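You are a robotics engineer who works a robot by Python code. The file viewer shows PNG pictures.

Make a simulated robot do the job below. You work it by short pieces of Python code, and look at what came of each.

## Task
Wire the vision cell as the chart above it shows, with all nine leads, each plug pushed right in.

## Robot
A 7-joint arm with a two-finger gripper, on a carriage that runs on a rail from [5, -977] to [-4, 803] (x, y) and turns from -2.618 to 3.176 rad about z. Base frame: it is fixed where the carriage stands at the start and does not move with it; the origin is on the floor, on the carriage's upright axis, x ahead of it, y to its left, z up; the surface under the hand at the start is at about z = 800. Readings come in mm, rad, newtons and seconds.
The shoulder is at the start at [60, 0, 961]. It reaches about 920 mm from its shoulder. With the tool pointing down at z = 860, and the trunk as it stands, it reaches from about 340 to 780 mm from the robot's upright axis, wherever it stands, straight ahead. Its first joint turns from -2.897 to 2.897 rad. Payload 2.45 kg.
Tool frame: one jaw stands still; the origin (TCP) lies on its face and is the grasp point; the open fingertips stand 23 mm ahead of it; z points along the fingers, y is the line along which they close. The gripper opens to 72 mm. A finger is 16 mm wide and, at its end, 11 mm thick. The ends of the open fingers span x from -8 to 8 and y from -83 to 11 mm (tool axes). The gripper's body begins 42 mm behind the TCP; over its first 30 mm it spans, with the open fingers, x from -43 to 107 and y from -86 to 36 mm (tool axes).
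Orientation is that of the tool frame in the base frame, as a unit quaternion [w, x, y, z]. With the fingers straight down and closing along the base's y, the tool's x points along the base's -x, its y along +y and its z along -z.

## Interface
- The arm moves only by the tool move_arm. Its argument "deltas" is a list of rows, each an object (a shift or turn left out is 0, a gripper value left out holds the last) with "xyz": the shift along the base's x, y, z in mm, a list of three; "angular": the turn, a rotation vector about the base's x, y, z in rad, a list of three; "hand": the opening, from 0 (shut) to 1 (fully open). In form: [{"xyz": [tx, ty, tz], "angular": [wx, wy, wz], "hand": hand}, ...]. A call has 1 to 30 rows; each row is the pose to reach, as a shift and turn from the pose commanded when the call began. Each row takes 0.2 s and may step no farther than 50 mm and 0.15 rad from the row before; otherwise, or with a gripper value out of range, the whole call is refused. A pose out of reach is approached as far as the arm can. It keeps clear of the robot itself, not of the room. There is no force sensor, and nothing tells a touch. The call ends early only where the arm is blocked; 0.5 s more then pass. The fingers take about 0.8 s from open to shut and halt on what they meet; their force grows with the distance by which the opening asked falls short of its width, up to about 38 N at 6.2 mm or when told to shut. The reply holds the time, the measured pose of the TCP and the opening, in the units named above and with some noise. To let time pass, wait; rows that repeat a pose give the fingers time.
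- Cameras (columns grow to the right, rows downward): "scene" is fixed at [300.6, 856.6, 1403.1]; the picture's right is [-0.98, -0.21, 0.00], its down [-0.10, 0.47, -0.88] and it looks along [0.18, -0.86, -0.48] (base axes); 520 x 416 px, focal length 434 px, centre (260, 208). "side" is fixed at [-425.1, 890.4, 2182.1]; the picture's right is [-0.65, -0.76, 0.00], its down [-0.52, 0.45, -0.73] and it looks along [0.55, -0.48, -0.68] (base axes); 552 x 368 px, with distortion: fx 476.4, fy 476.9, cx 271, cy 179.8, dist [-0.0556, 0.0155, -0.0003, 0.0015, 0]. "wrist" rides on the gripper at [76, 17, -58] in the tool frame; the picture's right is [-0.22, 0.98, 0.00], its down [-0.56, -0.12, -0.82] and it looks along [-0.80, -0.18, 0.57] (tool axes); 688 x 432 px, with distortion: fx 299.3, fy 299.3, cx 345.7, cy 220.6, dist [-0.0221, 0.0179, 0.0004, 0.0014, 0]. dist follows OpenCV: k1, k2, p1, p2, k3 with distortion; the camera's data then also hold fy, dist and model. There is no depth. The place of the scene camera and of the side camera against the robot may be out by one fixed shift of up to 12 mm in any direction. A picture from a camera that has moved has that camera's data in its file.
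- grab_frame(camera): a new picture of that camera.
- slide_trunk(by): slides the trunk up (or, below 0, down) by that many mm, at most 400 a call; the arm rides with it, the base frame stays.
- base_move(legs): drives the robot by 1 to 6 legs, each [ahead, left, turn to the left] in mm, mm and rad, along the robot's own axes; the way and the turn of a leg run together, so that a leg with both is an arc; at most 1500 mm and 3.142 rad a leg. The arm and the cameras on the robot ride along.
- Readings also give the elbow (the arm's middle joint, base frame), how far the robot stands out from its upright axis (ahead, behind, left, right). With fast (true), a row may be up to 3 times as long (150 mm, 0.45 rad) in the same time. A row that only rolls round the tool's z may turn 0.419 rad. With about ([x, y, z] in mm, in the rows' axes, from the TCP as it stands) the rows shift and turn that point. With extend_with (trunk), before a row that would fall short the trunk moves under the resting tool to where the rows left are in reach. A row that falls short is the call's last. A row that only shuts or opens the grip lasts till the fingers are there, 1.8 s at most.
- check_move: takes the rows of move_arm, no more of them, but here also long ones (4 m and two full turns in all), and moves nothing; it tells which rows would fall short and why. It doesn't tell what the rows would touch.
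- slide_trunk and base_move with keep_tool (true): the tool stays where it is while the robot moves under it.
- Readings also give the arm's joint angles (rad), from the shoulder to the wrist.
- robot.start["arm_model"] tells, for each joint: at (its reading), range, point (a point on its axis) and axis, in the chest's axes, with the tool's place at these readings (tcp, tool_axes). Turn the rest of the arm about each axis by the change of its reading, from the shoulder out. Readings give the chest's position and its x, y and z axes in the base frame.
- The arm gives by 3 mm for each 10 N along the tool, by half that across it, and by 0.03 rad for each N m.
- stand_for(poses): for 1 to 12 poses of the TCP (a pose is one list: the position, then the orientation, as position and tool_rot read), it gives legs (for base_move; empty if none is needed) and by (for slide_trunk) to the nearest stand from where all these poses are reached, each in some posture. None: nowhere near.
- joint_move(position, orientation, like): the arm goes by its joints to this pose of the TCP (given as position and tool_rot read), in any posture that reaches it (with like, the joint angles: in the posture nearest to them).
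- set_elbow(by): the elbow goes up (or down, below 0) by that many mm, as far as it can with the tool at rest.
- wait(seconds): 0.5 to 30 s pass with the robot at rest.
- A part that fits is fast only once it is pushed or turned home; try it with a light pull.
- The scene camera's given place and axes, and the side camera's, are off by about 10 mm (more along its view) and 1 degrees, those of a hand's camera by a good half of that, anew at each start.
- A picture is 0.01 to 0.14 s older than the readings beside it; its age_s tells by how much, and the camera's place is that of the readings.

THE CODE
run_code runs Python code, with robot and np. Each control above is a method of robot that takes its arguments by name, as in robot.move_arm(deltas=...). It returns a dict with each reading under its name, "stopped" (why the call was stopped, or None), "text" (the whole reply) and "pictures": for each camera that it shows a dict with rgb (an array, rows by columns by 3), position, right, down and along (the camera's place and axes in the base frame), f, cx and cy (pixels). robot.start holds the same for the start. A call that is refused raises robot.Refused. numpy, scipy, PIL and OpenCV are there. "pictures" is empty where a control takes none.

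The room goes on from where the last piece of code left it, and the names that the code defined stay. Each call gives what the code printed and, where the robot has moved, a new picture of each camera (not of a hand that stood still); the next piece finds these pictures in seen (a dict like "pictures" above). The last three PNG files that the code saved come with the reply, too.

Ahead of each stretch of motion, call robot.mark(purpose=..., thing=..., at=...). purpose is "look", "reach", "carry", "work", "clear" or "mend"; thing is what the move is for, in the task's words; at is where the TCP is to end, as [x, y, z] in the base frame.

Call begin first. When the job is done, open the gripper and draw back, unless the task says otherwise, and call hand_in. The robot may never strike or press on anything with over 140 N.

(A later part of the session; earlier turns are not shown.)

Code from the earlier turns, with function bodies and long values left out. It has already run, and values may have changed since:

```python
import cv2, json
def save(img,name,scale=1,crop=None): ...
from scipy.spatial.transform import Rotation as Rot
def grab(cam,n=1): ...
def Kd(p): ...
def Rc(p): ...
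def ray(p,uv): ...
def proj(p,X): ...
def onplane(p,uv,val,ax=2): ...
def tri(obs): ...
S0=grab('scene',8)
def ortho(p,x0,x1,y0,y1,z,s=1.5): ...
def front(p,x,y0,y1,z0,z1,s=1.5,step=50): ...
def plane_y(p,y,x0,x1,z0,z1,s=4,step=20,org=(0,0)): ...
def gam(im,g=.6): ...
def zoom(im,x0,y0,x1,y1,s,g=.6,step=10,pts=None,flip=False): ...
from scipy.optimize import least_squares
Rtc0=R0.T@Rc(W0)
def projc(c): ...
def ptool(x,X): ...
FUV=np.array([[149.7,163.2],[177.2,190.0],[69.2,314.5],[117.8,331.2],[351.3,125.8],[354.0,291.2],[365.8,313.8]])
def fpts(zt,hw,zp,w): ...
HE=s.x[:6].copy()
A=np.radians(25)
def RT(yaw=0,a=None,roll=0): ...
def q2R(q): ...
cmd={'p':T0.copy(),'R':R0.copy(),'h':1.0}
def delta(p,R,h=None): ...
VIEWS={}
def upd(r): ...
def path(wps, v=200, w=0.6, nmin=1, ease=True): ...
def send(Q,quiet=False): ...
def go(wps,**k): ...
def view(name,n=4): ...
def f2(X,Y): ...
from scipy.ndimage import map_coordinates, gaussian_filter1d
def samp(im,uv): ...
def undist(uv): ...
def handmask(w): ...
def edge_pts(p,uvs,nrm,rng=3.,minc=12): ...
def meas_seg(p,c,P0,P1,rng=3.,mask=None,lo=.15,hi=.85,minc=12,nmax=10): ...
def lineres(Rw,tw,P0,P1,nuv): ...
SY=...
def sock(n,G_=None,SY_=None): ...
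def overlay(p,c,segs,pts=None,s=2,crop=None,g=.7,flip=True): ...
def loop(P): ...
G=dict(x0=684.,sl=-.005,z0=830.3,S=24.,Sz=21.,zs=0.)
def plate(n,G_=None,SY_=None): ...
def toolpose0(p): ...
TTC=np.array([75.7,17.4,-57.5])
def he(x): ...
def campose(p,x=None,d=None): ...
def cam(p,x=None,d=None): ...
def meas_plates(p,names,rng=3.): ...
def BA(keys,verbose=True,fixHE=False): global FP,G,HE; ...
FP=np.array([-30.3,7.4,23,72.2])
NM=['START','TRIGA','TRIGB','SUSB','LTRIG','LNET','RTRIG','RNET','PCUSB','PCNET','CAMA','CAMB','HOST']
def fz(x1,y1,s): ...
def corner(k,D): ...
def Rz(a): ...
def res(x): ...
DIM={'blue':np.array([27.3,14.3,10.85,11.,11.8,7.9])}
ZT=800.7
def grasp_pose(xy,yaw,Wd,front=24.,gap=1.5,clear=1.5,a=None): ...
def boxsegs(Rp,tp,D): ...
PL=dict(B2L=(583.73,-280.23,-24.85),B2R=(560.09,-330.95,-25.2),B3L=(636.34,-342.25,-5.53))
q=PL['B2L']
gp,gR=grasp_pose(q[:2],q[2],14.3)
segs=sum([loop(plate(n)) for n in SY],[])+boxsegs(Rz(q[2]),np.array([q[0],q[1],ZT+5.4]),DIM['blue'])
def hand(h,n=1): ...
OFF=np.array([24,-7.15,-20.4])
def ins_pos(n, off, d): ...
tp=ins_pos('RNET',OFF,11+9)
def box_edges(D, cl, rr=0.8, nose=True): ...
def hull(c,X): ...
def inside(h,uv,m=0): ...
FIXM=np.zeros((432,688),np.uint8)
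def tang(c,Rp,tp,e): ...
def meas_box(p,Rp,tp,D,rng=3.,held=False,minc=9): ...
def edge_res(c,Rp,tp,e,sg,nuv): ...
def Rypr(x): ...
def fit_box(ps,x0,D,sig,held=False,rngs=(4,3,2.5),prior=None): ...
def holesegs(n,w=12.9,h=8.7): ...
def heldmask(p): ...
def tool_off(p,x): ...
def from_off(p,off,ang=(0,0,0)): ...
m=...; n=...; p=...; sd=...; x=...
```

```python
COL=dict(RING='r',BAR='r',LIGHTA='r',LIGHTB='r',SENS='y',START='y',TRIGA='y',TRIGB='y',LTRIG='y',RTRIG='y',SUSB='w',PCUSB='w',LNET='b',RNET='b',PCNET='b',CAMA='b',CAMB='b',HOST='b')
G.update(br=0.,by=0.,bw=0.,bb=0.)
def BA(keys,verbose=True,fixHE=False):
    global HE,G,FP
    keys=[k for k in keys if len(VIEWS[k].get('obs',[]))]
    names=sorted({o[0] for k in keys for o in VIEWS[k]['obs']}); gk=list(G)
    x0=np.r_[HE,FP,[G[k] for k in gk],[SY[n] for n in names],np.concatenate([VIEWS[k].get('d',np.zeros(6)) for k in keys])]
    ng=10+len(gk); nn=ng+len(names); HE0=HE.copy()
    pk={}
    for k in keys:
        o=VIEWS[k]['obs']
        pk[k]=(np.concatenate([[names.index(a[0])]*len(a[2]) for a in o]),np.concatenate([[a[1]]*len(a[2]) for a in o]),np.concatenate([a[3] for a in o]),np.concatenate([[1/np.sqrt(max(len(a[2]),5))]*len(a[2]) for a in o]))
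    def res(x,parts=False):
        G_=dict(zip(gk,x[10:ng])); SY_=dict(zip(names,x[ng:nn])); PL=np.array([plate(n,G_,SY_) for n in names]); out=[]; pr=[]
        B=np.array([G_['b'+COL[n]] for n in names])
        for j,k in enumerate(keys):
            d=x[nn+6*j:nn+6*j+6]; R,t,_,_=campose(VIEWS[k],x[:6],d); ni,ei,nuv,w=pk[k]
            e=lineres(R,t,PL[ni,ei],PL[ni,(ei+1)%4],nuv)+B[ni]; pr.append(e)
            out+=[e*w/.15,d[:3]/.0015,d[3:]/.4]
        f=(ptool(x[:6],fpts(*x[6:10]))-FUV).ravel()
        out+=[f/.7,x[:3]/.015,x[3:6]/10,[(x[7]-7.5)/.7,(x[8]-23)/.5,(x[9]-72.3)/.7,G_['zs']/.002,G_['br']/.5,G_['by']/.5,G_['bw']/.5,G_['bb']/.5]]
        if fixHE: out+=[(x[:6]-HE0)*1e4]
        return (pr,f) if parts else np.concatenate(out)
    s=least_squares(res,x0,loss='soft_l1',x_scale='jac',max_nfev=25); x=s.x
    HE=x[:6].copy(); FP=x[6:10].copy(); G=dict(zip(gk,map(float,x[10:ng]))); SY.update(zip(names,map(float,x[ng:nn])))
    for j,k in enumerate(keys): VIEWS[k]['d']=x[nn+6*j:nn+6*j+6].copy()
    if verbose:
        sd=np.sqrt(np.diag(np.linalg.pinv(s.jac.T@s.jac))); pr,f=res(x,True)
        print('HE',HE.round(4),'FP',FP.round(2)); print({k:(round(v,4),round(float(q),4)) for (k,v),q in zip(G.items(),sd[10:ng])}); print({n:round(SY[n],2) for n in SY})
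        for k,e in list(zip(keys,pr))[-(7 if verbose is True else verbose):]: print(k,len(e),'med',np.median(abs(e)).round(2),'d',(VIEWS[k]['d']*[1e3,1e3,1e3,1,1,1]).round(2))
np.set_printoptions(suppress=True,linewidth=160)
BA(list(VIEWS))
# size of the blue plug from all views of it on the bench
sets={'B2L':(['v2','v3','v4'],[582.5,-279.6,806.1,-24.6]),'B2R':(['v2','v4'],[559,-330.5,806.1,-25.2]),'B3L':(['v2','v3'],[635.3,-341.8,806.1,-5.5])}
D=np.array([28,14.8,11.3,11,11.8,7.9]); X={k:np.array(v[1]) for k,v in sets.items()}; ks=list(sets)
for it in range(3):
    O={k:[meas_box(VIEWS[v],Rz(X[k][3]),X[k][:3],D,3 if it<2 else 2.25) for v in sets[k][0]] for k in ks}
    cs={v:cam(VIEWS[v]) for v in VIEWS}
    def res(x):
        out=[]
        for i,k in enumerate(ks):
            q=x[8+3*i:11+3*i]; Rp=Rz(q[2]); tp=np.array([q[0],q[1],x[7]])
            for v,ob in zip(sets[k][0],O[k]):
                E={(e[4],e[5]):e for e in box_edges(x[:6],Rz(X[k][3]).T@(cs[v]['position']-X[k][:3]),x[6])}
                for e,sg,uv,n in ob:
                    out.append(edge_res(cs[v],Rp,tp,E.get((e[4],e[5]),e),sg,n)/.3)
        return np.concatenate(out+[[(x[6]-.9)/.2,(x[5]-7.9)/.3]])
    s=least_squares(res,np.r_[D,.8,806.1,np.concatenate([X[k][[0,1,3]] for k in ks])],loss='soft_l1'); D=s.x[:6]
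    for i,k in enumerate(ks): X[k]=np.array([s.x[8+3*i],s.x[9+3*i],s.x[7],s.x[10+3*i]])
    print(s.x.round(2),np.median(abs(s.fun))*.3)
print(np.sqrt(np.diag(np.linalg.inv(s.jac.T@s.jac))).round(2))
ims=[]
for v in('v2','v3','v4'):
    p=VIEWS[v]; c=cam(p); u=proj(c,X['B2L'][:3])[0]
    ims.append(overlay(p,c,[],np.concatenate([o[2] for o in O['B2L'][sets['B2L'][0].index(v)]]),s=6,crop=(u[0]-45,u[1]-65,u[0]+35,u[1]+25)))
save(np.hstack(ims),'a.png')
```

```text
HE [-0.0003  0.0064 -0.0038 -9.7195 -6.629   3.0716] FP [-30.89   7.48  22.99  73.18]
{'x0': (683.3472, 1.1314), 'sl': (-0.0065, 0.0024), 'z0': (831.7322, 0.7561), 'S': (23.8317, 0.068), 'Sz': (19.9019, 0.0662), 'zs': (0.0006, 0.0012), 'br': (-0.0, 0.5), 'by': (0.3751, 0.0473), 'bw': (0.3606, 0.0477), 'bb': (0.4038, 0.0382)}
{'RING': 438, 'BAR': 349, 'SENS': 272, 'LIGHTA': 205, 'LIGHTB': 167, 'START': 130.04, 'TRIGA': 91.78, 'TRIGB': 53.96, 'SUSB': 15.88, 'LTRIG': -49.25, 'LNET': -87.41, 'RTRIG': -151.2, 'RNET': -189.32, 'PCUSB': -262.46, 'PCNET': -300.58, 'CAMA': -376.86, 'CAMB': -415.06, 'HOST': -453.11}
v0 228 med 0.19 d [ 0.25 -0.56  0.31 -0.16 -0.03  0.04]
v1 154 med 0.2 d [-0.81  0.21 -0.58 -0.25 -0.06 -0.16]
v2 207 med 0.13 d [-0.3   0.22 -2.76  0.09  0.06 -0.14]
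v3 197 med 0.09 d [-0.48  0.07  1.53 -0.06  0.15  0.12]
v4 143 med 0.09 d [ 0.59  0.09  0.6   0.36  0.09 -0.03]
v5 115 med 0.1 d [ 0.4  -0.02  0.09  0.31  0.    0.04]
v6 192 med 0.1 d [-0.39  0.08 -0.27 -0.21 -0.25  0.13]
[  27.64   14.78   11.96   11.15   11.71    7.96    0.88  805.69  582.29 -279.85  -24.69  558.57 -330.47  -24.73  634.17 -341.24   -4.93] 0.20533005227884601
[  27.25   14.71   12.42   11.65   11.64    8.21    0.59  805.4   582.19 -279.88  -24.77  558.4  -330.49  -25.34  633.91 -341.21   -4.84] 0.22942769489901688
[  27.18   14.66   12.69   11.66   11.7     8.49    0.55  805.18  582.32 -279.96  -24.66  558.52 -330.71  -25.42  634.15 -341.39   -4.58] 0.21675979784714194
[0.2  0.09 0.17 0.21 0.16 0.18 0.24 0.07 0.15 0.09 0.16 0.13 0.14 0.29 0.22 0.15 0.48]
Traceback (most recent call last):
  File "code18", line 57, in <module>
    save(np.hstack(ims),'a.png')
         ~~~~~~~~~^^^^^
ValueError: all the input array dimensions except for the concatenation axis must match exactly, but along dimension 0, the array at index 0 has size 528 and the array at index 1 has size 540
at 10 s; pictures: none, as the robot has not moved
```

```python
CH=dict(b=np.array([-.6,-.4,1.]),y=np.array([.55,.45,-1.]),r=np.array([1,-.6,-.4]))
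GAM=2.2
def edge_pts(p,uvs,nrm,rng=3.,minc=12,ch=None,pol=0):
    s=np.arange(-rng-.75,rng+.76,.25); raw=samp(p['rgb'],uvs[:,None,:]+s[None,:,None]*nrm[:,None,:]); pr=(raw/255.)**GAM
    out=[]
    for i,c in enumerate(pr):
        if ch is not None: c=(c@CH[ch])[:,None]
        g=np.gradient(gaussian_filter1d(c,1.5,axis=0,mode='nearest'),axis=0); m=np.linalg.norm(g,axis=1) if not pol else g[:,0]*pol
        k=int(np.argmax(m[3:-3]))+3
        lo,hi=max(k-7,0),min(k+7,len(s)-1); d=c[hi]-c[lo]; con=np.linalg.norm(raw[i,hi]-raw[i,lo])
        if con<minc or k in(3,len(s)-4) or m[k]<=0: continue
        gg=np.clip(g[lo:hi+1]@(d/np.linalg.norm(d)),0,None); gg=np.clip(gg-.15*gg.max(),0,None)
        if gg.sum()<=0: continue
        out.append((i,(s[lo:hi+1]*gg).sum()/gg.sum(),con))
    return out
def meas_seg(p,c,P0,P1,rng=3.,mask=None,lo=.15,hi=.85,minc=12,nmax=10,ch=None,inner=None):
    if np.any(((np.array([P0,P1])-c['position'])@c['along'])<20): return np.zeros((0,2))
    a,b=proj(c,[P0,P1]); L=np.linalg.norm(b-a)
    if L<3: return np.zeros((0,2))
    n=int(np.clip(L/2.5,3,nmax)); t=np.linspace(lo,hi,n); uv=proj(c,np.array(P0)[None]*(1-t[:,None])+np.array(P1)[None]*t[:,None])
    d=(b-a)/L; nr=np.tile([d[1],-d[0]],(n,1)); pol=0
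    if ch is not None and inner is not None: pol=np.sign((proj(c,inner)[0]-(a+b)/2)@nr[0])
    ok=(uv[:,0]>5)&(uv[:,0]<682)&(uv[:,1]>5)&(uv[:,1]<426)
    if mask is not None: ok&=mask[np.clip(uv[:,1].astype(int),0,431),np.clip(uv[:,0].astype(int),0,687)]==0
    uv=uv[ok];nr=nr[ok]
    if len(uv)==0: return np.zeros((0,2))
    e=edge_pts(p,uv,nr,rng,minc,ch,pol)
    return np.array([uv[i]+o*nr[i] for i,o,_ in e]).reshape(-1,2)
def meas_plates(p,names,rng=3.):
    c=cam(p); m=handmask(p['w']); obs=[]
    if 'xmask' in p: m=m|p['xmask']
    for n in names:
        P=plate(n)
        for i in range(4):
            L=np.linalg.norm(np.diff(proj(c,[P[i],P[(i+1)%4]]),axis=0))
            uv=meas_seg(p,c,P[i],P[(i+1)%4],min(rng,max(1.5,L*.12)),m,ch=None if COL[n]=='w' else COL[n],inner=sock(n))
            if len(uv)>=2: obs.append((n,i,uv,undist(uv)))
    p['obs']=obs; return obs
for k in VIEWS: meas_plates(VIEWS[k],NM,2)
BA(list(VIEWS))
def meas_box(p,Rp,tp,D,rng=3.,held=False,minc=9,ch='b',rr=.8):
    c=cam(p); cl=Rp.T@(c['position']-tp); mask=FIXM if held else handmask(p['w']); L,Wd,H=D[:3]
    an=np.linspace(0,6.28,12)
    boot=hull(c,np.array([[x,r*np.cos(a),r*np.sin(a)] for x,r in ((-L,4.),(-L-14,3.4)) for a in an])@Rp.T+tp)
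    body=hull(c,np.array([[x,y,z] for x in(0,-L) for y in(-Wd/2,Wd/2) for z in(-H/2,H/2)])@Rp.T+tp)
    obs=[]
    for e in box_edges(D,cl,rr):
        P0,P1,sg=tang(c,Rp,tp,e)
        if e[4] and e[3][2]<0: continue
        uv=meas_seg(p,c,P0,P1,min(rng,1.75) if e[4] else rng,mask,.08,.92,minc,12,None if e[4] else ch,Rp@[-L/2,0,0]+tp)
        if len(uv): uv=uv[~inside(boot,uv,2)]
        if len(uv) and e[4]: uv=uv[~inside(body,uv,1.5)]
        if len(uv): obs.append((e,sg,uv,undist(uv)))
    return obs
D=np.array([27.5,14.7,11.3,11,11.8,7.9])
for k in ks: X[k][2]=806.2
for it in range(3):
    O={k:[meas_box(VIEWS[v],Rz(X[k][3]),X[k][:3],D,3 if it<2 else 2.25) for v in sets[k][0]] for k in ks}
    cs={v:cam(VIEWS[v]) for v in VIEWS}
    s=least_squares(res,np.r_[D,.8,806.1,np.concatenate([X[k][[0,1,3]] for k in ks])],loss='soft_l1'); D=s.x[:6]
    for i,k in enumerate(ks): X[k]=np.array([s.x[8+3*i],s.x[9+3*i],s.x[7],s.x[10+3*i]])
    print(s.x.round(2),np.median(abs(s.fun))*.3)
ims=[]
for v in('v2','v3','v4'):
    p=VIEWS[v]; c=cam(p); u=proj(c,X['B2L'][:3])[0].astype(int)
    ims.append(overlay(p,c,[],np.concatenate([o[2] for o in O['B2L'][sets['B2L'][0].index(v)]]),s=6,crop=(u[0]-45,u[1]-60,u[0]+35,u[1]+25)))
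save(np.hstack(ims),'a.png')
```

```text
HE [-0.0002  0.0058 -0.0039 -9.4567 -6.543   2.6534] FP [-31.21   7.51  22.92  73.54]
{'x0': (682.9205, 1.1079), 'sl': (-0.0043, 0.0026), 'z0': (831.9506, 0.7577), 'S': (23.834, 0.0627), 'Sz': (19.8206, 0.0637), 'zs': (0.0002, 0.0011), 'br': (-0.0, 0.5), 'by': (-0.0394, 0.038), 'bw': (0.0061, 0.0432), 'bb': (0.055, 0.0323)}
{'RING': 438, 'BAR': 349, 'SENS': 272, 'LIGHTA': 205, 'LIGHTB': 167, 'START': 130.29, 'TRIGA': 92.05, 'TRIGB': 54.1, 'SUSB': 15.98, 'LTRIG': -49.23, 'LNET': -87.27, 'RTRIG': -151.22, 'RNET': -189.23, 'PCUSB': -262.21, 'PCNET': -300.29, 'CAMA': -376.29, 'CAMB': -414.27, 'HOST': -452.15}
v0 224 med 0.13 d [ 0.95 -0.38  0.87 -0.01  0.01  0.12]
v1 152 med 0.1 d [-0.86  0.44  0.25 -0.08 -0.13 -0.07]
v2 202 med 0.08 d [-0.5   0.38 -1.65  0.02 -0.11 -0.13]
v3 192 med 0.08 d [-0.34  0.01  0.79 -0.03  0.25  0.03]
v4 140 med 0.08 d [ 0.53  0.06  0.2   0.17  0.16 -0.02]
v5 109 med 0.08 d [ 0.38 -0.06  0.11  0.16  0.02  0.06]
v6 205 med 0.12 d [-0.68 -0.21 -2.17 -0.24 -0.16  0.02]
[  27.14   14.37   11.45   11.38   11.74    8.06    0.12  805.78  581.86 -279.87  -24.57  558.16 -330.6   -24.1   633.93 -341.46   -4.73] 0.17551497728895063
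[  27.21   14.45   11.6    11.29   11.8     8.16    0.3   805.76  581.88 -279.87  -24.57  558.11 -330.55  -24.04  633.93 -341.46   -4.5 ] 0.1722915889926303
[  27.26   14.46   11.56   11.24   11.81    8.22    0.22  805.73  581.93 -279.89  -24.6   558.19 -330.62  -23.95  633.96 -341.42   -4.59] 0.189288974444873
at 10 s; pictures: a.png
```

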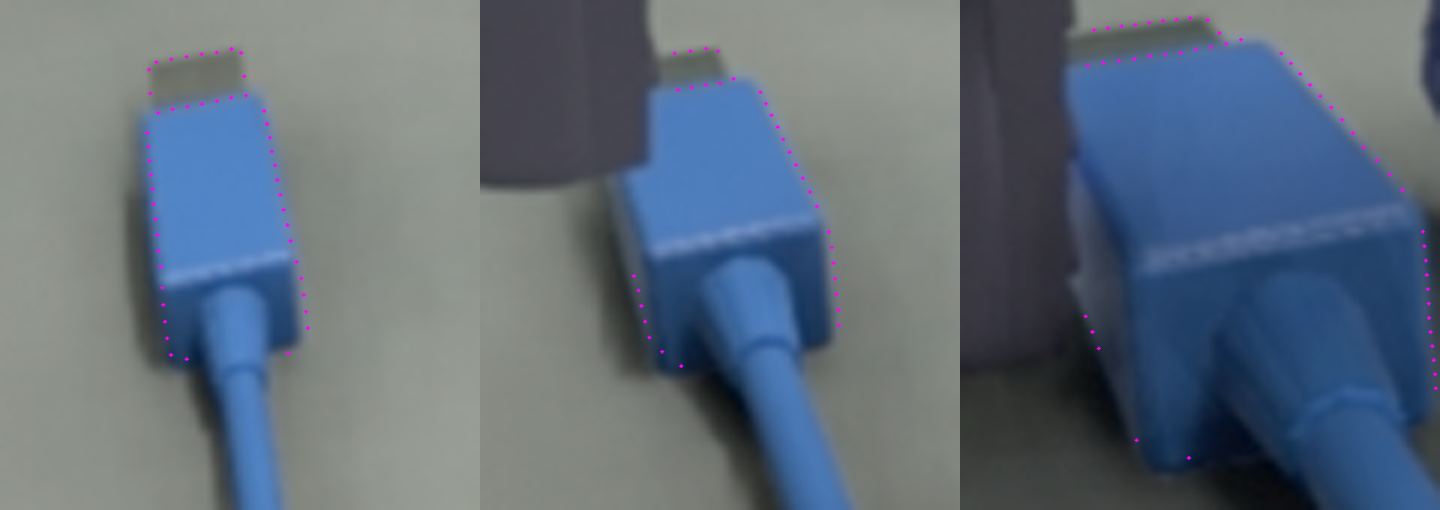

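```python
CH['l']=np.array([.299,.587,.114])
for k in('v2','v3','v6'):
    p=VIEWS[k]; c=cam(p); P=plate('RTRIG'); out=[]
    for i in range(4):
        a=meas_seg(p,c,P[i],P[(i+1)%4],2.5,handmask(p['w']),ch='y',inner=sock('RTRIG')); b=meas_seg(p,c,P[i],P[(i+1)%4],2.5,handmask(p['w']),ch='l',inner=sock('RTRIG'))
        out.append((a-b).mean(0).round(2) if len(a)==len(b) and len(a) else None)
    print(k,out)
p=VIEWS['v6']; yc=cv2.cvtColor(p['rgb'],cv2.COLOR_RGB2YCrCb)
print(yc[160,408:424].T); print(yc[160,470:484].T); print(yc[135:146,445].T)
```

```text
v2 [array([-0.02, -0.05]), array([ 0.05, -0.01]), array([0.01, 0.04]), array([-0.08,  0.02])]
v3 [array([-0.01, -0.05]), array([ 0.04, -0.01]), array([0.01, 0.06]), array([-0.05,  0.02])]
v6 [array([-0.01, -0.07]), array([ 0.05, -0.01]), array([0.01, 0.09]), array([-0.09,  0.02])]
[[ 28  30  31  30  30  31  42  62  67  68  69  69  69  70  70  70]
 [127 126 126 126 127 129 132 137 139 140 140 140 141 140 140 141]
 [129 129 129 129 128 125 118 109 103 100 100  99  99  99  99  98]]
[[ 89  90  90  90  91  90  64  41  37  39  39  39  41  42]
 [145 145 145 145 144 141 135 129 124 124 124 124 124 124]
 [ 90  90  89  89  92 100 112 125 130 133 133 132 131 130]]
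[[ 33  33  32  38  60  81  83  82  82  82  83]
 [122 123 124 128 134 139 142 143 144 144 144]
 [135 135 132 125 113 101  94  92  91  91  91]]
at 10 s; pictures: none, as the robot has not moved
```

```python
def fpts(zt,hw,zp,w):
    e=(w-72.1)/2; return [[hw,-72.1-e,zp],[-hw,-72.1-e,zp],[hw,-72.1-e,zt],[-hw,-72.1-e,zt],[hw,e,zp],[hw,e,zt],[-hw,e,zt]]
BA(list(VIEWS),1)
DIM['blue']=np.array([27.25,14.45,11.5,11.25,11.8,8.1])
def fit_box(ps,x0,D,sig,held=False,rngs=(4,3,2.5),prior=None,ch='b',rr=.3):
    x=np.array(x0,float); prior=x.copy() if prior is None else np.array(prior,float); cs=[cam(p) for p in ps]
    for rg in rngs:
        O=[meas_box(p,Rypr(x[3:]),x[:3],D,rg,held,ch=ch,rr=rr) for p in ps]
        def res(x):
            Rp=Rypr(x[3:]); return np.concatenate([edge_res(c,Rp,x[:3],e,sg,n)/.4/np.sqrt(max(len(n),3))*1.5 for c,ob in zip(cs,O) for e,sg,uv,n in ob]+[(x-prior)/np.array(sig)])
        s=least_squares(res,x,loss='soft_l1'); x=s.x
    Rp=Rypr(x[3:]); e=np.concatenate([edge_res(c,Rp,x[:3],e,sg,n) for c,ob in zip(cs,O) for e,sg,uv,n in ob])
    return x,O,np.sqrt(np.diag(np.linalg.inv(s.jac.T@s.jac))),np.median(abs(e)),len(e)
x,O,sd,m,n=fit_box([VIEWS[k] for k in('v2','v3','v4')],[582,-279.9,805.9,-24.6,0,0],DIM['blue'],[3,3,3,5,.3,.3]); print(x.round(2),sd.round(2),m,n)
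o4=tool_off(VIEWS['v4'],x); print('v4',o4)
for k,f in(('v5','a.png'),('v6','b.png')):
    p=VIEWS[k]; x,O,sd,m,n=fit_box([p],from_off(p,[o4[0][0],-7.0,o4[0][2]]),DIM['blue'],[1,1,1,1,2,1],True); print(k,x.round(2),sd.round(2),m,n,tool_off(p,x))
tip=x[:3]+Rypr(x[3:])@[11.25,0,0]; print('tip',tip,'socket',sock('RNET'),'diff',sock('RNET')-tip); print('tool',campose(p)[3],'cmd',cmd['p'])
save(overlay(p,cam(p),sum([loop(plate(n)) for n in SY],[])+holesegs('RNET')+boxsegs(Rypr(x[3:]),x[:3],DIM['blue']),np.concatenate([o[2] for o in O[0]]),s=8,crop=(280,90,380,210)),f)
```

```text
HE [-0.0004  0.0061 -0.004  -9.4583 -5.8672  2.6531] FP [-31.23   7.51  22.88  73.51]
{'x0': (683.0479, 1.0486), 'sl': (-0.0048, 0.0025), 'z0': (831.9662, 0.7521), 'S': (23.8328, 0.062), 'Sz': (19.8182, 0.0633), 'zs': (0.0001, 0.0011), 'br': (-0.0, 0.5), 'by': (-0.0395, 0.038), 'bw': (0.007, 0.0433), 'bb': (0.0562, 0.0323)}
{'RING': 438, 'BAR': 349, 'SENS': 272, 'LIGHTA': 205, 'LIGHTB': 167, 'START': 130.99, 'TRIGA': 92.75, 'TRIGB': 54.8, 'SUSB': 16.69, 'LTRIG': -48.52, 'LNET': -86.58, 'RTRIG': -150.53, 'RNET': -188.54, 'PCUSB': -261.52, 'PCNET': -299.6, 'CAMA': -375.61, 'CAMB': -413.6, 'HOST': -451.48}
v6 205 med 0.12 d [-0.67 -0.25 -2.05 -0.06 -0.18  0.03]
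[ 582.61 -279.52  805.62  -24.3     0.21    0.02] [0.26 0.19 0.14 0.23 0.28 0.28] 0.23098033199046583 131
v4 (array([ 22.234245  ,  -9.00561946, -21.19414846]), array([ 0.42212347,  0.01238036, -0.05890304]))
v5 [ 585.88 -280.12  804.53  -23.35   -0.84   -0.42] [0.62 0.49 0.3  0.35 0.53 0.83] 0.19553865762734368 45 (array([ 25.43109334,  -7.95835764, -22.47979966]), array([ 1.34694959, -1.00973698, -0.48045302]))
v6 [ 664.64 -190.71  831.58    0.4    -0.45    0.37] [0.53 0.23 0.21 0.5  0.45 0.78] 0.23051403425565398 48 (array([ 21.81163047,  -6.95547949, -21.16064135]), array([ 0.69844041, -0.54217519,  0.36335423]))
tip [ 675.89061974 -190.63319825  831.66308798] socket [ 683.94360014 -188.54140786  831.94281923] diff [8.0529804  2.09179039 0.27973125]
tool [ 642.9012908  -183.64744906  852.77363089] cmd [ 643.01366598 -182.93321159  852.13797034]
at 10 s; pictures: b.png
```

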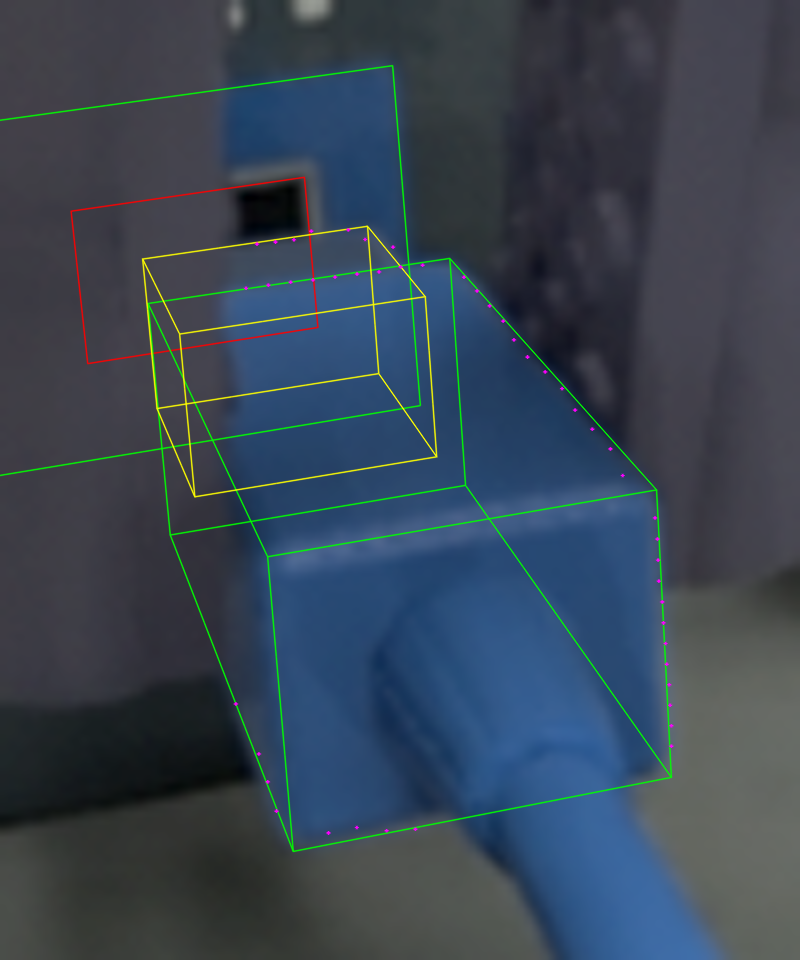

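```python
robot.mark(purpose='work',thing='push blue plug into RIGHT CAMERA: NET',at=(cmd['p']+[19.5,2.2,.3]).round(1).tolist())
r=go([(cmd['p']+[7.3,2.2,.3],RT(0),None)],v=40)
p=view('v7'); heldmask(p); meas_plates(p,NM); BA(list(VIEWS),1)
x,O,sd,m,n=fit_box([p],from_off(p,[22,-7.0,-21.2]),DIM['blue'],[.5,.3,.5,1,1,1],True); print(x.round(2),sd.round(2),m,n,tool_off(p,x))
tip=x[:3]+Rypr(x[3:])@[11.25,0,0]; print('tip',tip,'socket',sock('RNET'),'diff',sock('RNET')-tip)
save(np.hstack([overlay(p,cam(p),[],s=10,crop=(305,150,365,215)),overlay(p,cam(p),holesegs('RNET')+boxsegs(Rypr(x[3:]),x[:3],DIM['blue']),s=10,crop=(305,150,365,215))]),'a.png')
for k,p in VIEWS.items():
    Rp=Rc(p)@Rtc0.T; tp=p['position']-Rp@TTC; _,_,R,t=campose(p); f=lambda Q:(Rot.from_matrix(Q@R.T).as_rotvec()*1e3).round(1)
    print(k,'pic',(tp-t).round(1),f(Rp),'read',(p['tp']-t).round(1),f(p['tR']),'cmd',(p['cp']-t).round(1),f(p['cR']))
```

```text
t 10.7 n 2 pos [ 650.2 -179.7  853.1] err [-0.1  1.   0.7] rot err [ 0.9  5.1 -3.9] w 13.7 stopped None
HE [-0.0004  0.0061 -0.0041 -9.2544 -5.7207  2.4335] FP [-31.38   7.53  22.89  73.73]
{'x0': (682.6161, 0.8929), 'sl': (-0.0058, 0.0021), 'z0': (832.1628, 0.6978), 'S': (23.8505, 0.0573), 'Sz': (19.8429, 0.0566), 'zs': (0.0004, 0.0011), 'br': (-0.0, 0.5), 'by': (-0.0368, 0.0365), 'bw': (0.015, 0.0412), 'bb': (0.0402, 0.0307)}
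{'RING': 438, 'BAR': 349, 'SENS': 272, 'LIGHTA': 205, 'LIGHTB': 167, 'START': 131.08, 'TRIGA': 92.89, 'TRIGB': 54.96, 'SUSB': 16.88, 'LTRIG': -48.31, 'LNET': -86.38, 'RTRIG': -150.28, 'RNET': -188.28, 'PCUSB': -261.27, 'PCNET': -299.33, 'CAMA': -375.45, 'CAMB': -413.47, 'HOST': -451.39}
v7 182 med 0.1 d [-0.34 -0.12 -2.03 -0.1  -0.09 -0.12]
[ 671.93 -187.6   831.31    0.13   -0.3     0.5 ] [0.39 0.13 0.16 0.31 0.38 0.8 ] 0.28264051949404223 47 (array([ 21.78299481,  -6.97990165, -21.18020276]), array([ 0.36674718, -0.45477337,  0.47779376]))
tip [ 683.18244544 -187.57853214  831.3721712 ] socket [ 683.71720988 -188.28320085  832.09013453] diff [ 0.53476444 -0.70466871  0.71796332]
v0 pic [ 0.2 -0.3  0.1] [-0.5  0.5 -1.4] read [-0.2  0.1 -0.2] [-0.5  0.5 -1.4] cmd [-0.2  0.1 -0.2] [-0.5  0.5 -1.4]
v1 pic [ 0.3 -0.   0.2] [-0.6  1.   0.2] read [0.3 0.2 0.3] [ 1.7 -0.1  0.9] cmd [-0.3  0.1 -0.4] [ 2.4 -2.1 -2.6]
v2 pic [-0.3  0.4 -0.1] [2.2 0.3 2.5] read [0.3 0.  0.8] [ 1.2 -1.6 -0.5] cmd [ 0.1  0.  -0.3] [-1.8  0.2  2.3]
v3 pic [ 1.   0.8 -0.7] [1.2 0.5 1.1] read [-0.6 -0.7  0.2] [-0.2  0.4 -2.2] cmd [-0.2 -0.7  0.4] [-0.5 -0.9 -2.2]
v4 pic [ 0.6 -0.1  0.7] [-0.   2.7  0.8] read [-0.3 -0.2 -0.2] [ 0.3 -0.2  0.3] cmd [-0.7 -0.2 -0.5] [-2.9 -2.5 -2.5]
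v5 pic [ 0.6 -0.1  0.8] [-0.   2.6  0.2] read [-0.3 -0.1 -0.3] [0.4 0.  1.9] cmd [-0.6  0.  -0.7] [-2.4 -2.4 -2.8]
v6 pic [ 0.3 -1.3  0.1] [ 1.2  0.9 -1. ] read [-0.4  1.   0.4] [0.5 1.3 0.5] cmd [ 0.   0.6 -0.7] [-0.3 -1.8  4.5]
v7 pic [ 0.3 -0.4 -0.1] [0.8 0.6 1.6] read [-0.   0.8  0.5] [0.6 2.4 0.3] cmd [ 0.1 -0.2 -0.1] [-0.3 -2.6  4.2]
at 11 s; pictures: scene, wrist, side, a.png
```

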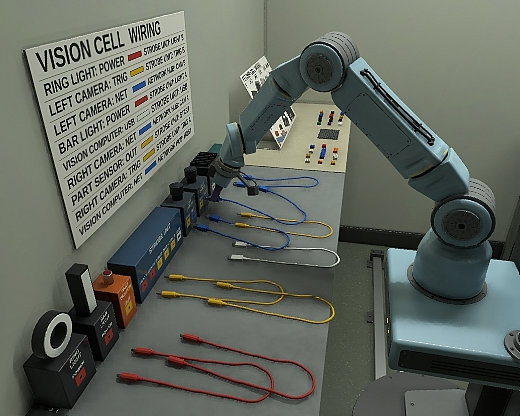

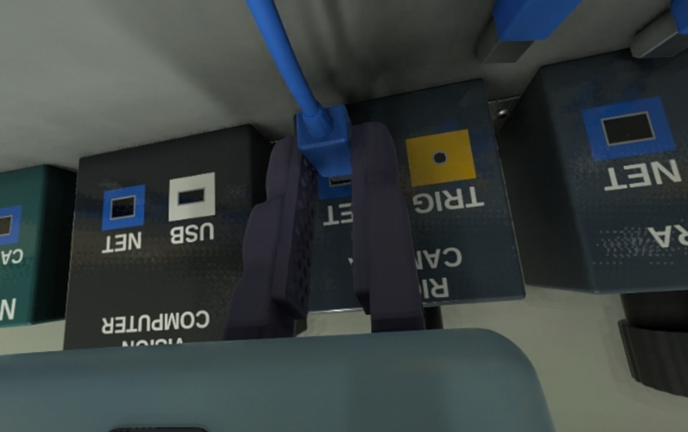

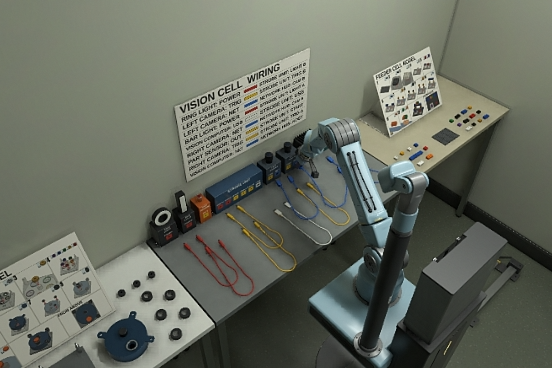

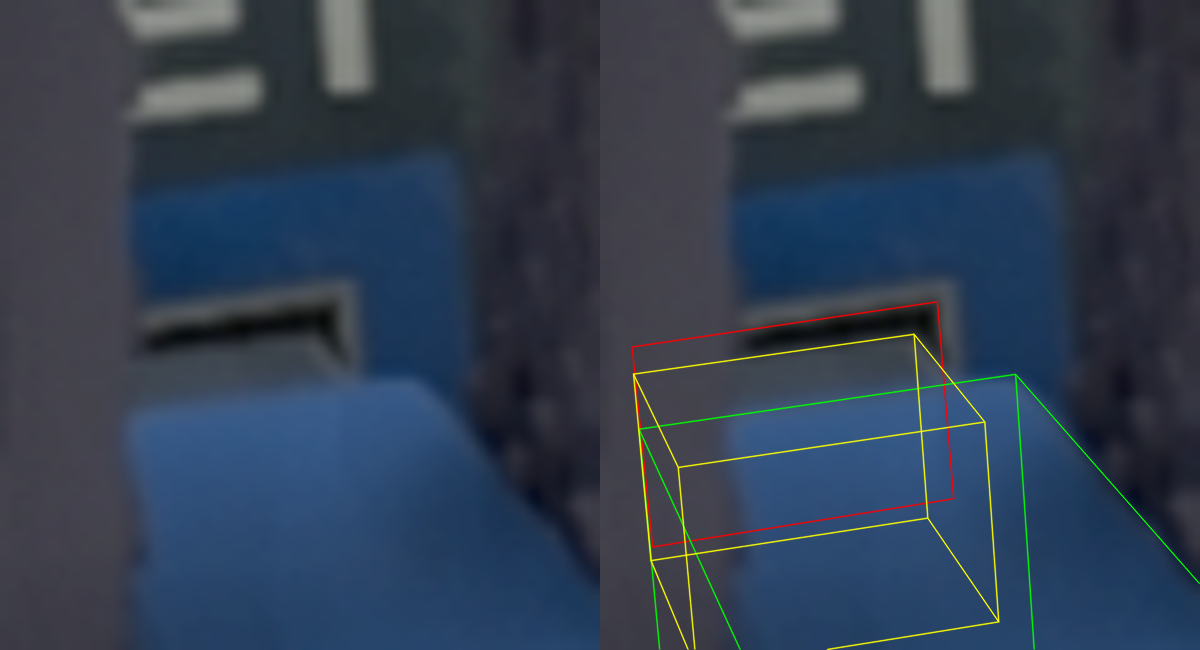

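```python
b=cmd['p']+[0,-.6,.6]
Q=[np.r_[b+[dx,0,0],0,0,0,0] for dx in (0,2,5,8,11,13.3)]
r=send(Q)
def held_state(name,sn,off,D,sig=(.5,.3,.5,1,1,1),show=True,fn='a.png'):
    p=view(name); heldmask(p); meas_plates(p,NM); BA(list(VIEWS)[-8:],False,True) if False else loc(p)
    x,O,sd,m,n=fit_box([p],from_off(p,off),D,sig,True); o=tool_off(p,x)
    tip=x[:3]+Rypr(x[3:])@[D[3],0,0]; print('plug',x.round(2),'fit',round(m,2),n,'off',o[0].round(2),o[1].round(1),'socket-tip',(sock(sn)-tip).round(2),'gap',round(sock(sn)[0]-x[0],2),'tool-cmd',(campose(p)[3]-cmd['p']).round(2))
    if show: save(np.hstack([overlay(p,cam(p),[],s=7,crop=(285,95,375,215)),overlay(p,cam(p),holesegs(sn)+boxsegs(Rypr(x[3:]),x[:3],D),s=7,crop=(285,95,375,215))]),fn)
    return p,x,o,sock(sn)-tip
def loc(p,names=None):
    # pose of one picture against the known plates
    for rg in (3.5,2.5):
        o=meas_plates(p,names or NM,rg)
        if not o: return
        P0=np.concatenate([[plate(a[0])[a[1]]]*len(a[2]) for a in o]);P1=np.concatenate([[plate(a[0])[(a[1]+1)%4]]*len(a[2]) for a in o]);nuv=np.concatenate([a[3] for a in o]);w=np.concatenate([[1/np.sqrt(max(len(a[2]),5))]*len(a[2]) for a in o])
        def res(d):
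            R,t,_,_=campose(p,HE,d); return np.r_[lineres(R,t,P0,P1,nuv)*w/.15,d[:3]/.002,d[3:]/.7]
        p['d']=least_squares(res,p.get('d',np.zeros(6)),loss='soft_l1',x_scale='jac').x
p,x,o,df=held_state('v8','RNET',[22,-7,-21.2],DIM['blue'])
```

```text
t 12.2 n 6 pos [ 659.9 -180.9  852.7] err [-3.7  0.4 -0.3] rot err [ 3.7 13.3 -7.4] w 13.7 stopped None
plug [ 680.04 -188.67  831.96   -0.33    0.45    0.71] fit 0.17 39 off [ 21.87  -7.15 -21.41] [ 0.1 -0.   0.5] socket-tip [-7.57  0.45  0.22] gap 3.68 tool-cmd [-5.2  -0.09  0.54]
at 12 s; pictures: scene, wrist, side, a.png
```

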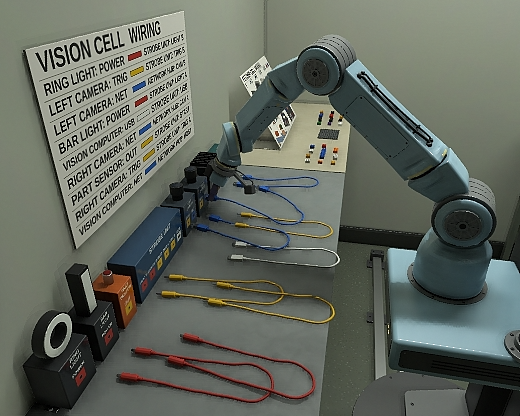

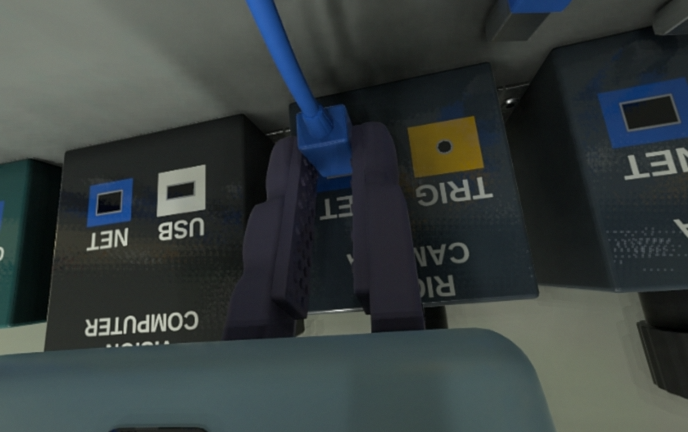

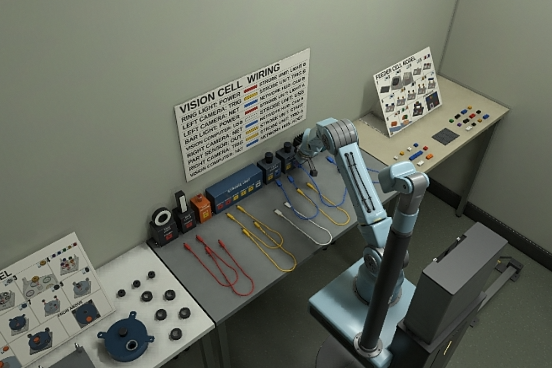

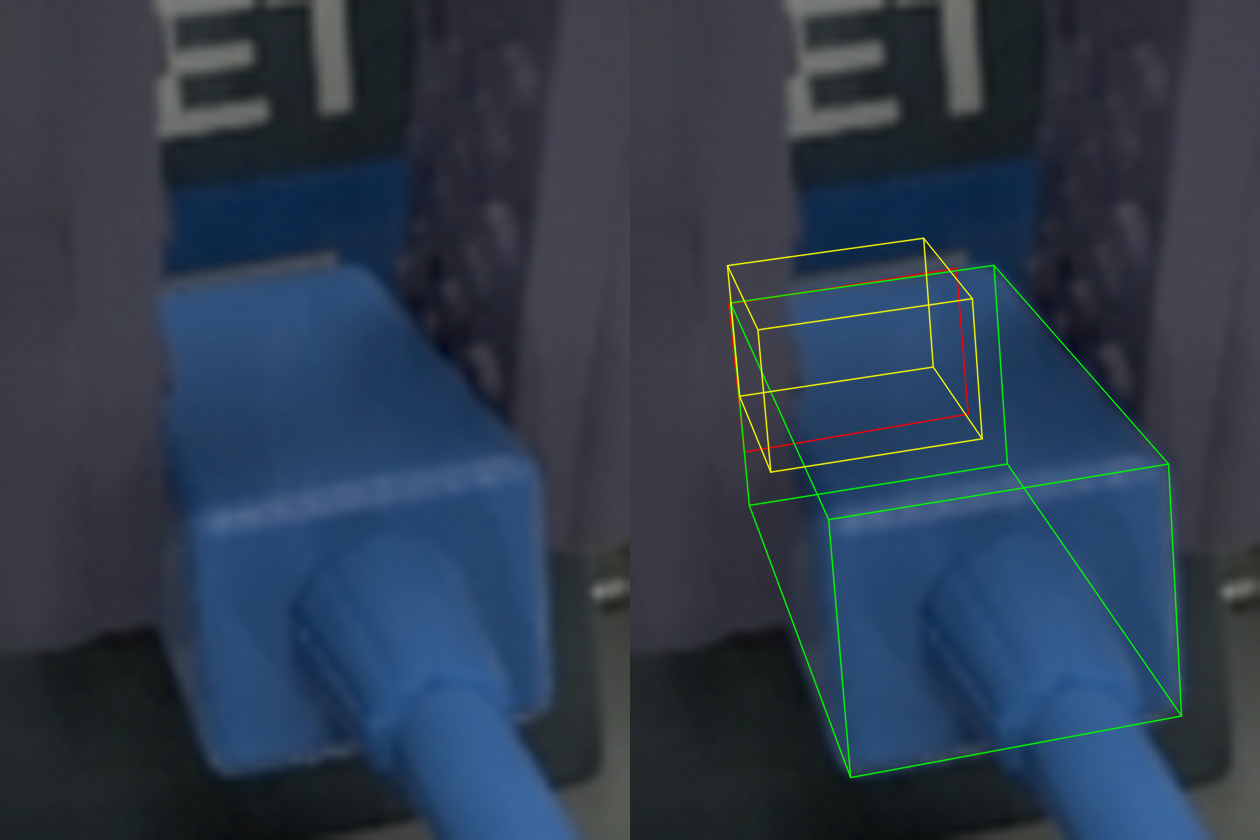

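```python
b=cmd['p'].copy()
r=send([np.r_[b+[dx,0,0],0,0,0,0] for dx in (1.5,3)])
p,x,o,df=held_state('v9','RNET',[22,-7,-21.2],DIM['blue'])
print(p['d'],[(a[0],a[1],len(a[2])) for a in p['obs']])
for k in('v7','v8','v9'):
    p=VIEWS[k];Rp=Rc(p)@Rtc0.T; tp=p['position']-Rp@TTC; _,_,R,t=campose(p); f=lambda Q:(Rot.from_matrix(Q@R.T).as_rotvec()*1e3).round(1)
    print(k,t.round(2),'pic',(tp-t).round(1),f(Rp),'read',(p['tp']-t).round(1),f(p['tR']),'cmd',(p['cp']-t).round(1),f(p['cR']))
```

```text
t 12.9 n 2 pos [ 661.7 -179.6  854.6] err [-4.9  1.7  1.6] rot err [ 1.7 10.9 -7.8] w 13.7 stopped None
plug [ 684.16 -188.48  831.99   -0.      0.1     0.42] fit 0.19 39 off [ 21.96  -7.04 -21.33] [ 0.4 -0.3  0.3] socket-tip [-11.7    0.19   0.13] gap -0.45 tool-cmd [-4.18  0.02  0.47]
[ 0.00074772  0.00004567 -0.00227174 -1.07344098 -0.48131323 -0.59564872] [('LNET', 0, 7), ('LNET', 1, 10), ('LNET', 2, 9), ('RTRIG', 0, 10), ('RTRIG', 1, 10), ('RTRIG', 2, 10), ('RTRIG', 3, 10), ('RNET', 0, 5), ('PCUSB', 0, 10), ('PCUSB', 1, 10), ('PCUSB', 2, 10), ('PCUSB', 3, 10), ('PCNET', 0, 10), ('PCNET', 1, 10), ('PCNET', 2, 10), ('PCNET', 3, 10)]
v7 [ 650.24 -180.54  852.55] pic [ 0.3 -0.4 -0.1] [0.8 0.6 1.6] read [-0.   0.8  0.5] [0.6 2.4 0.3] cmd [ 0.1 -0.2 -0.1] [-0.3 -2.6  4.2]
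v8 [ 658.41 -181.42  853.58] pic [ 0.6 -0.5  1.6] [-0.5  3.8 -0.1] read [ 1.5  0.5 -0.9] [ 0.9  4.8 -0.1] cmd [ 5.2  0.1 -0.5] [-2.8 -8.5  7.3]
v9 [ 662.43 -181.31  853.51] pic [-0.2 -0.2  1.2] [ 0.3  4.7 -0.9] read [-0.7  1.7  1.1] [-0.4  3.  -0.1] cmd [ 4.2 -0.  -0.5] [-2.1 -7.9  7.8]
at 13 s; pictures: scene, wrist, side, a.png
```

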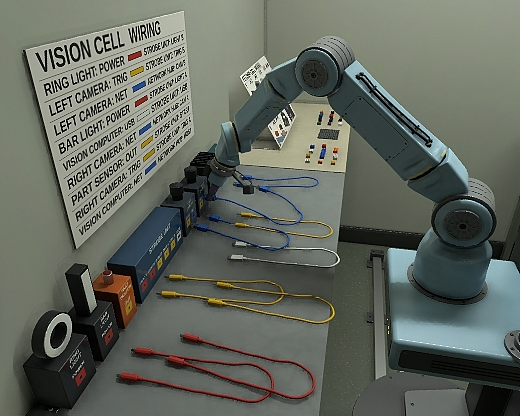

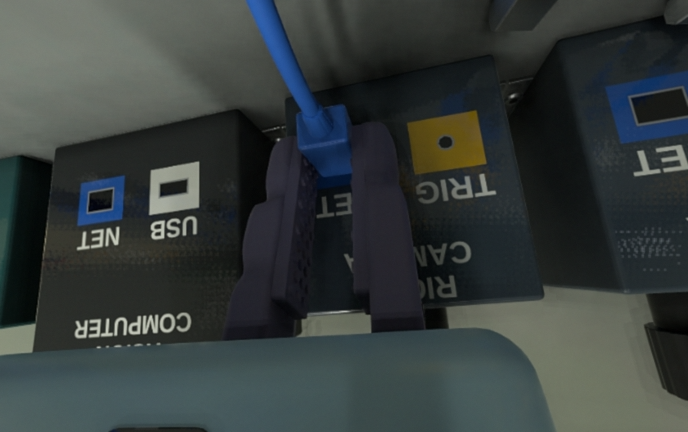

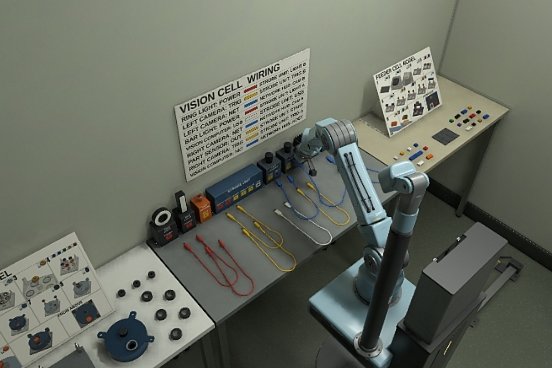

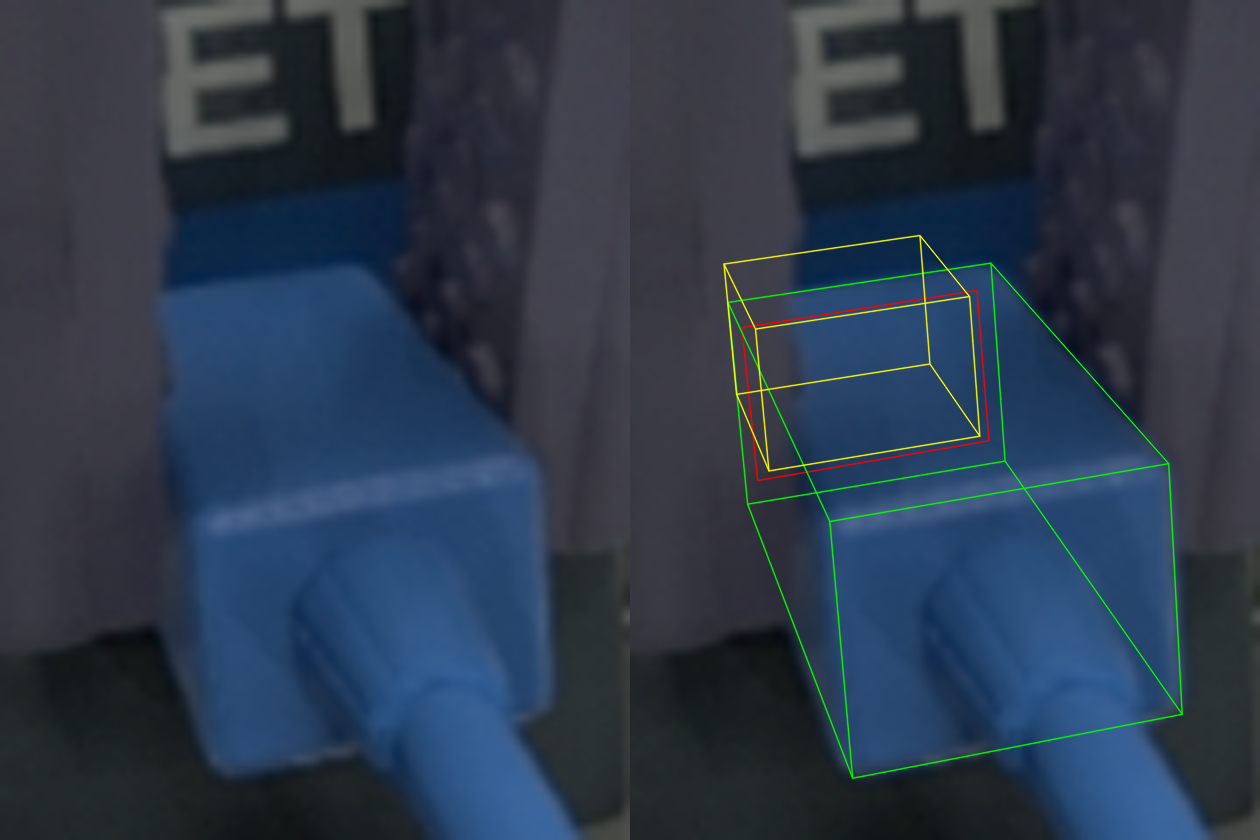

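```python
t9=campose(VIEWS['v9'])[3]
b=cmd['p'].copy(); b[0]=t9[0]-1.7
robot.mark(purpose='work',thing='light pull on blue plug in RIGHT CAMERA: NET',at=b.round(1).tolist())
r=send([np.r_[(b+cmd['p'])/2,0,0,0,0],np.r_[b,0,0,0,0]])
p,x,o,df=held_state('v10','RNET',[22,-7,-21.2],DIM['blue'])
print(campose(p)[3]-t9)
S=grab('scene',3);Dd=grab('side',3)
save(np.vstack([ortho(Dd,270,720,-500,100,803,1.8)]),'b.png')
```

```text
t 13.6 n 2 pos [ 661.4 -179.6  854.3] err [0.7 1.7 1.3] rot err [-1.1 -3.2 -4.3] w 13.7 stopped None
plug [ 684.16 -188.5   831.92    0.21   -0.38    0.22] fit 0.16 38 off [ 21.95  -7.04 -21.33] [ 0.5 -0.3  0.2] socket-tip [-11.69   0.17   0.09] gap -0.44 tool-cmd [ 1.48 -0.    0.18]
[-0.22401338 -0.02322499 -0.29385762]
at 14 s; pictures: scene, wrist, side, a.png, b.png
```

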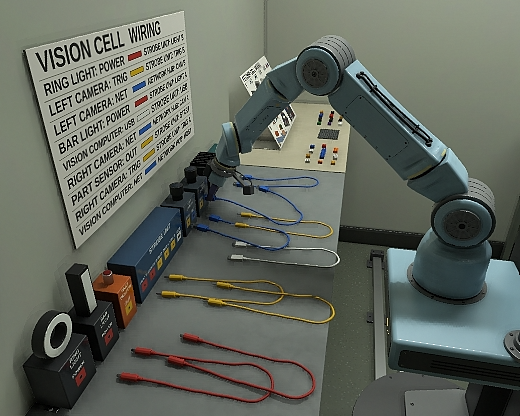

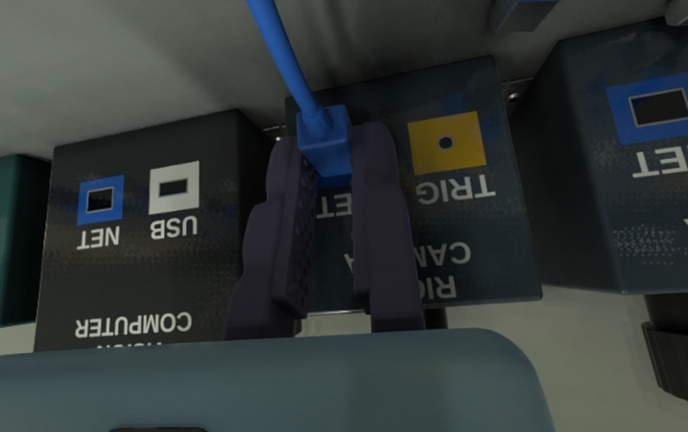

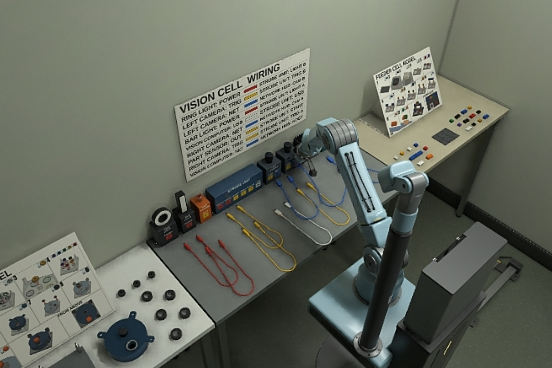

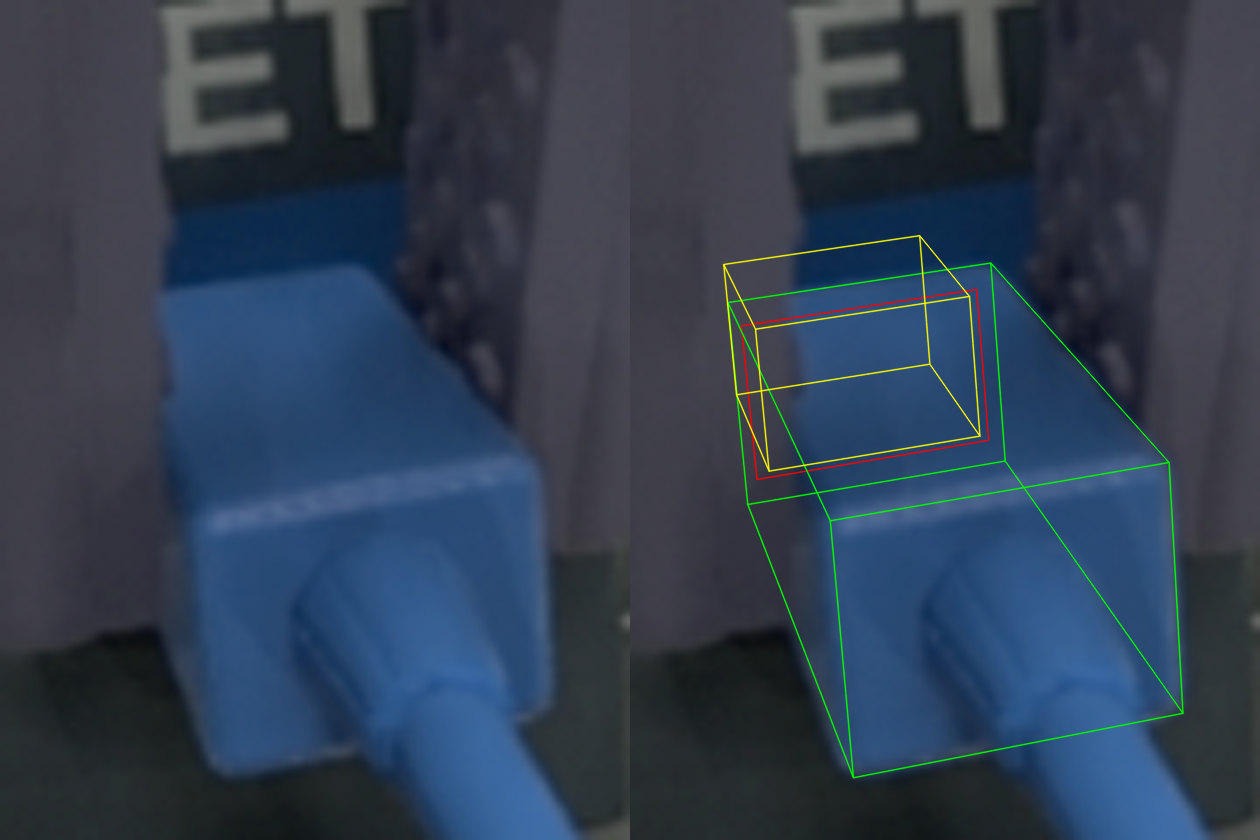

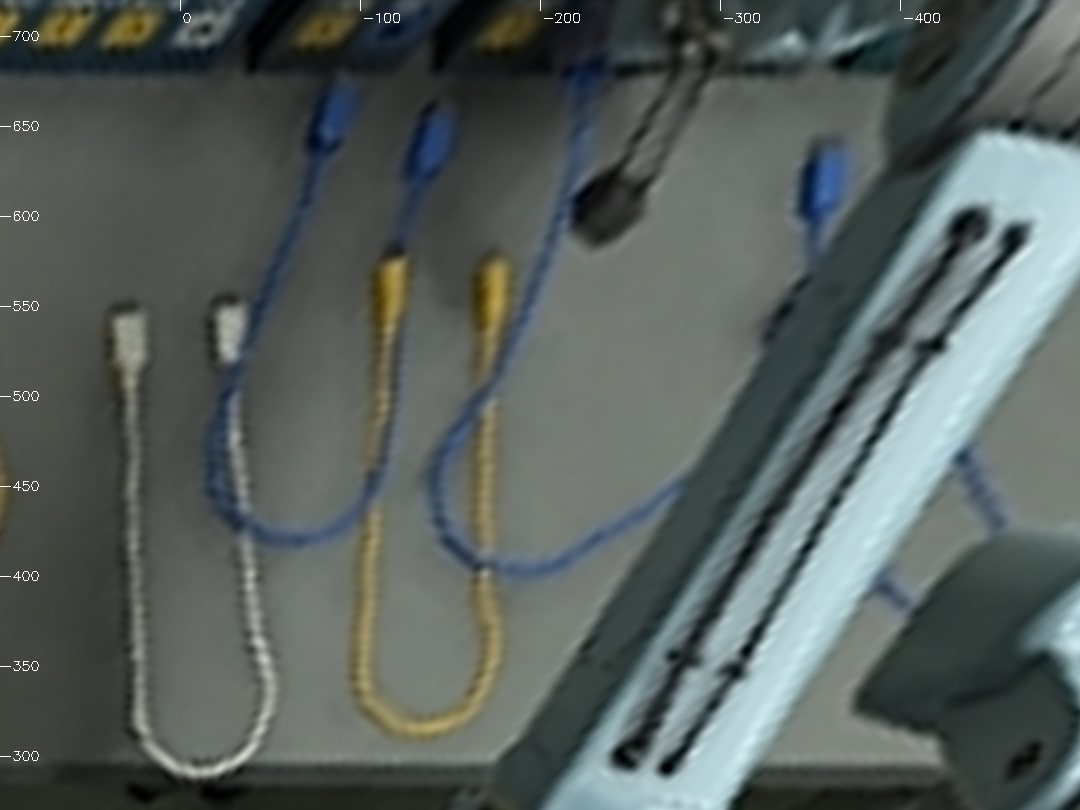

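```python
save(np.vstack([ortho(S0,270,720,-500,100,803,1.6),ortho(S,270,720,-500,100,803,1.6)]),'a.png')
save(np.hstack([cv2.resize(q['rgb'][165:260,200:345],None,fx=5,fy=5,interpolation=cv2.INTER_CUBIC) for q in (S0,S)]),'b.png')
```

```text
at 14 s; pictures: a.png, b.png
```

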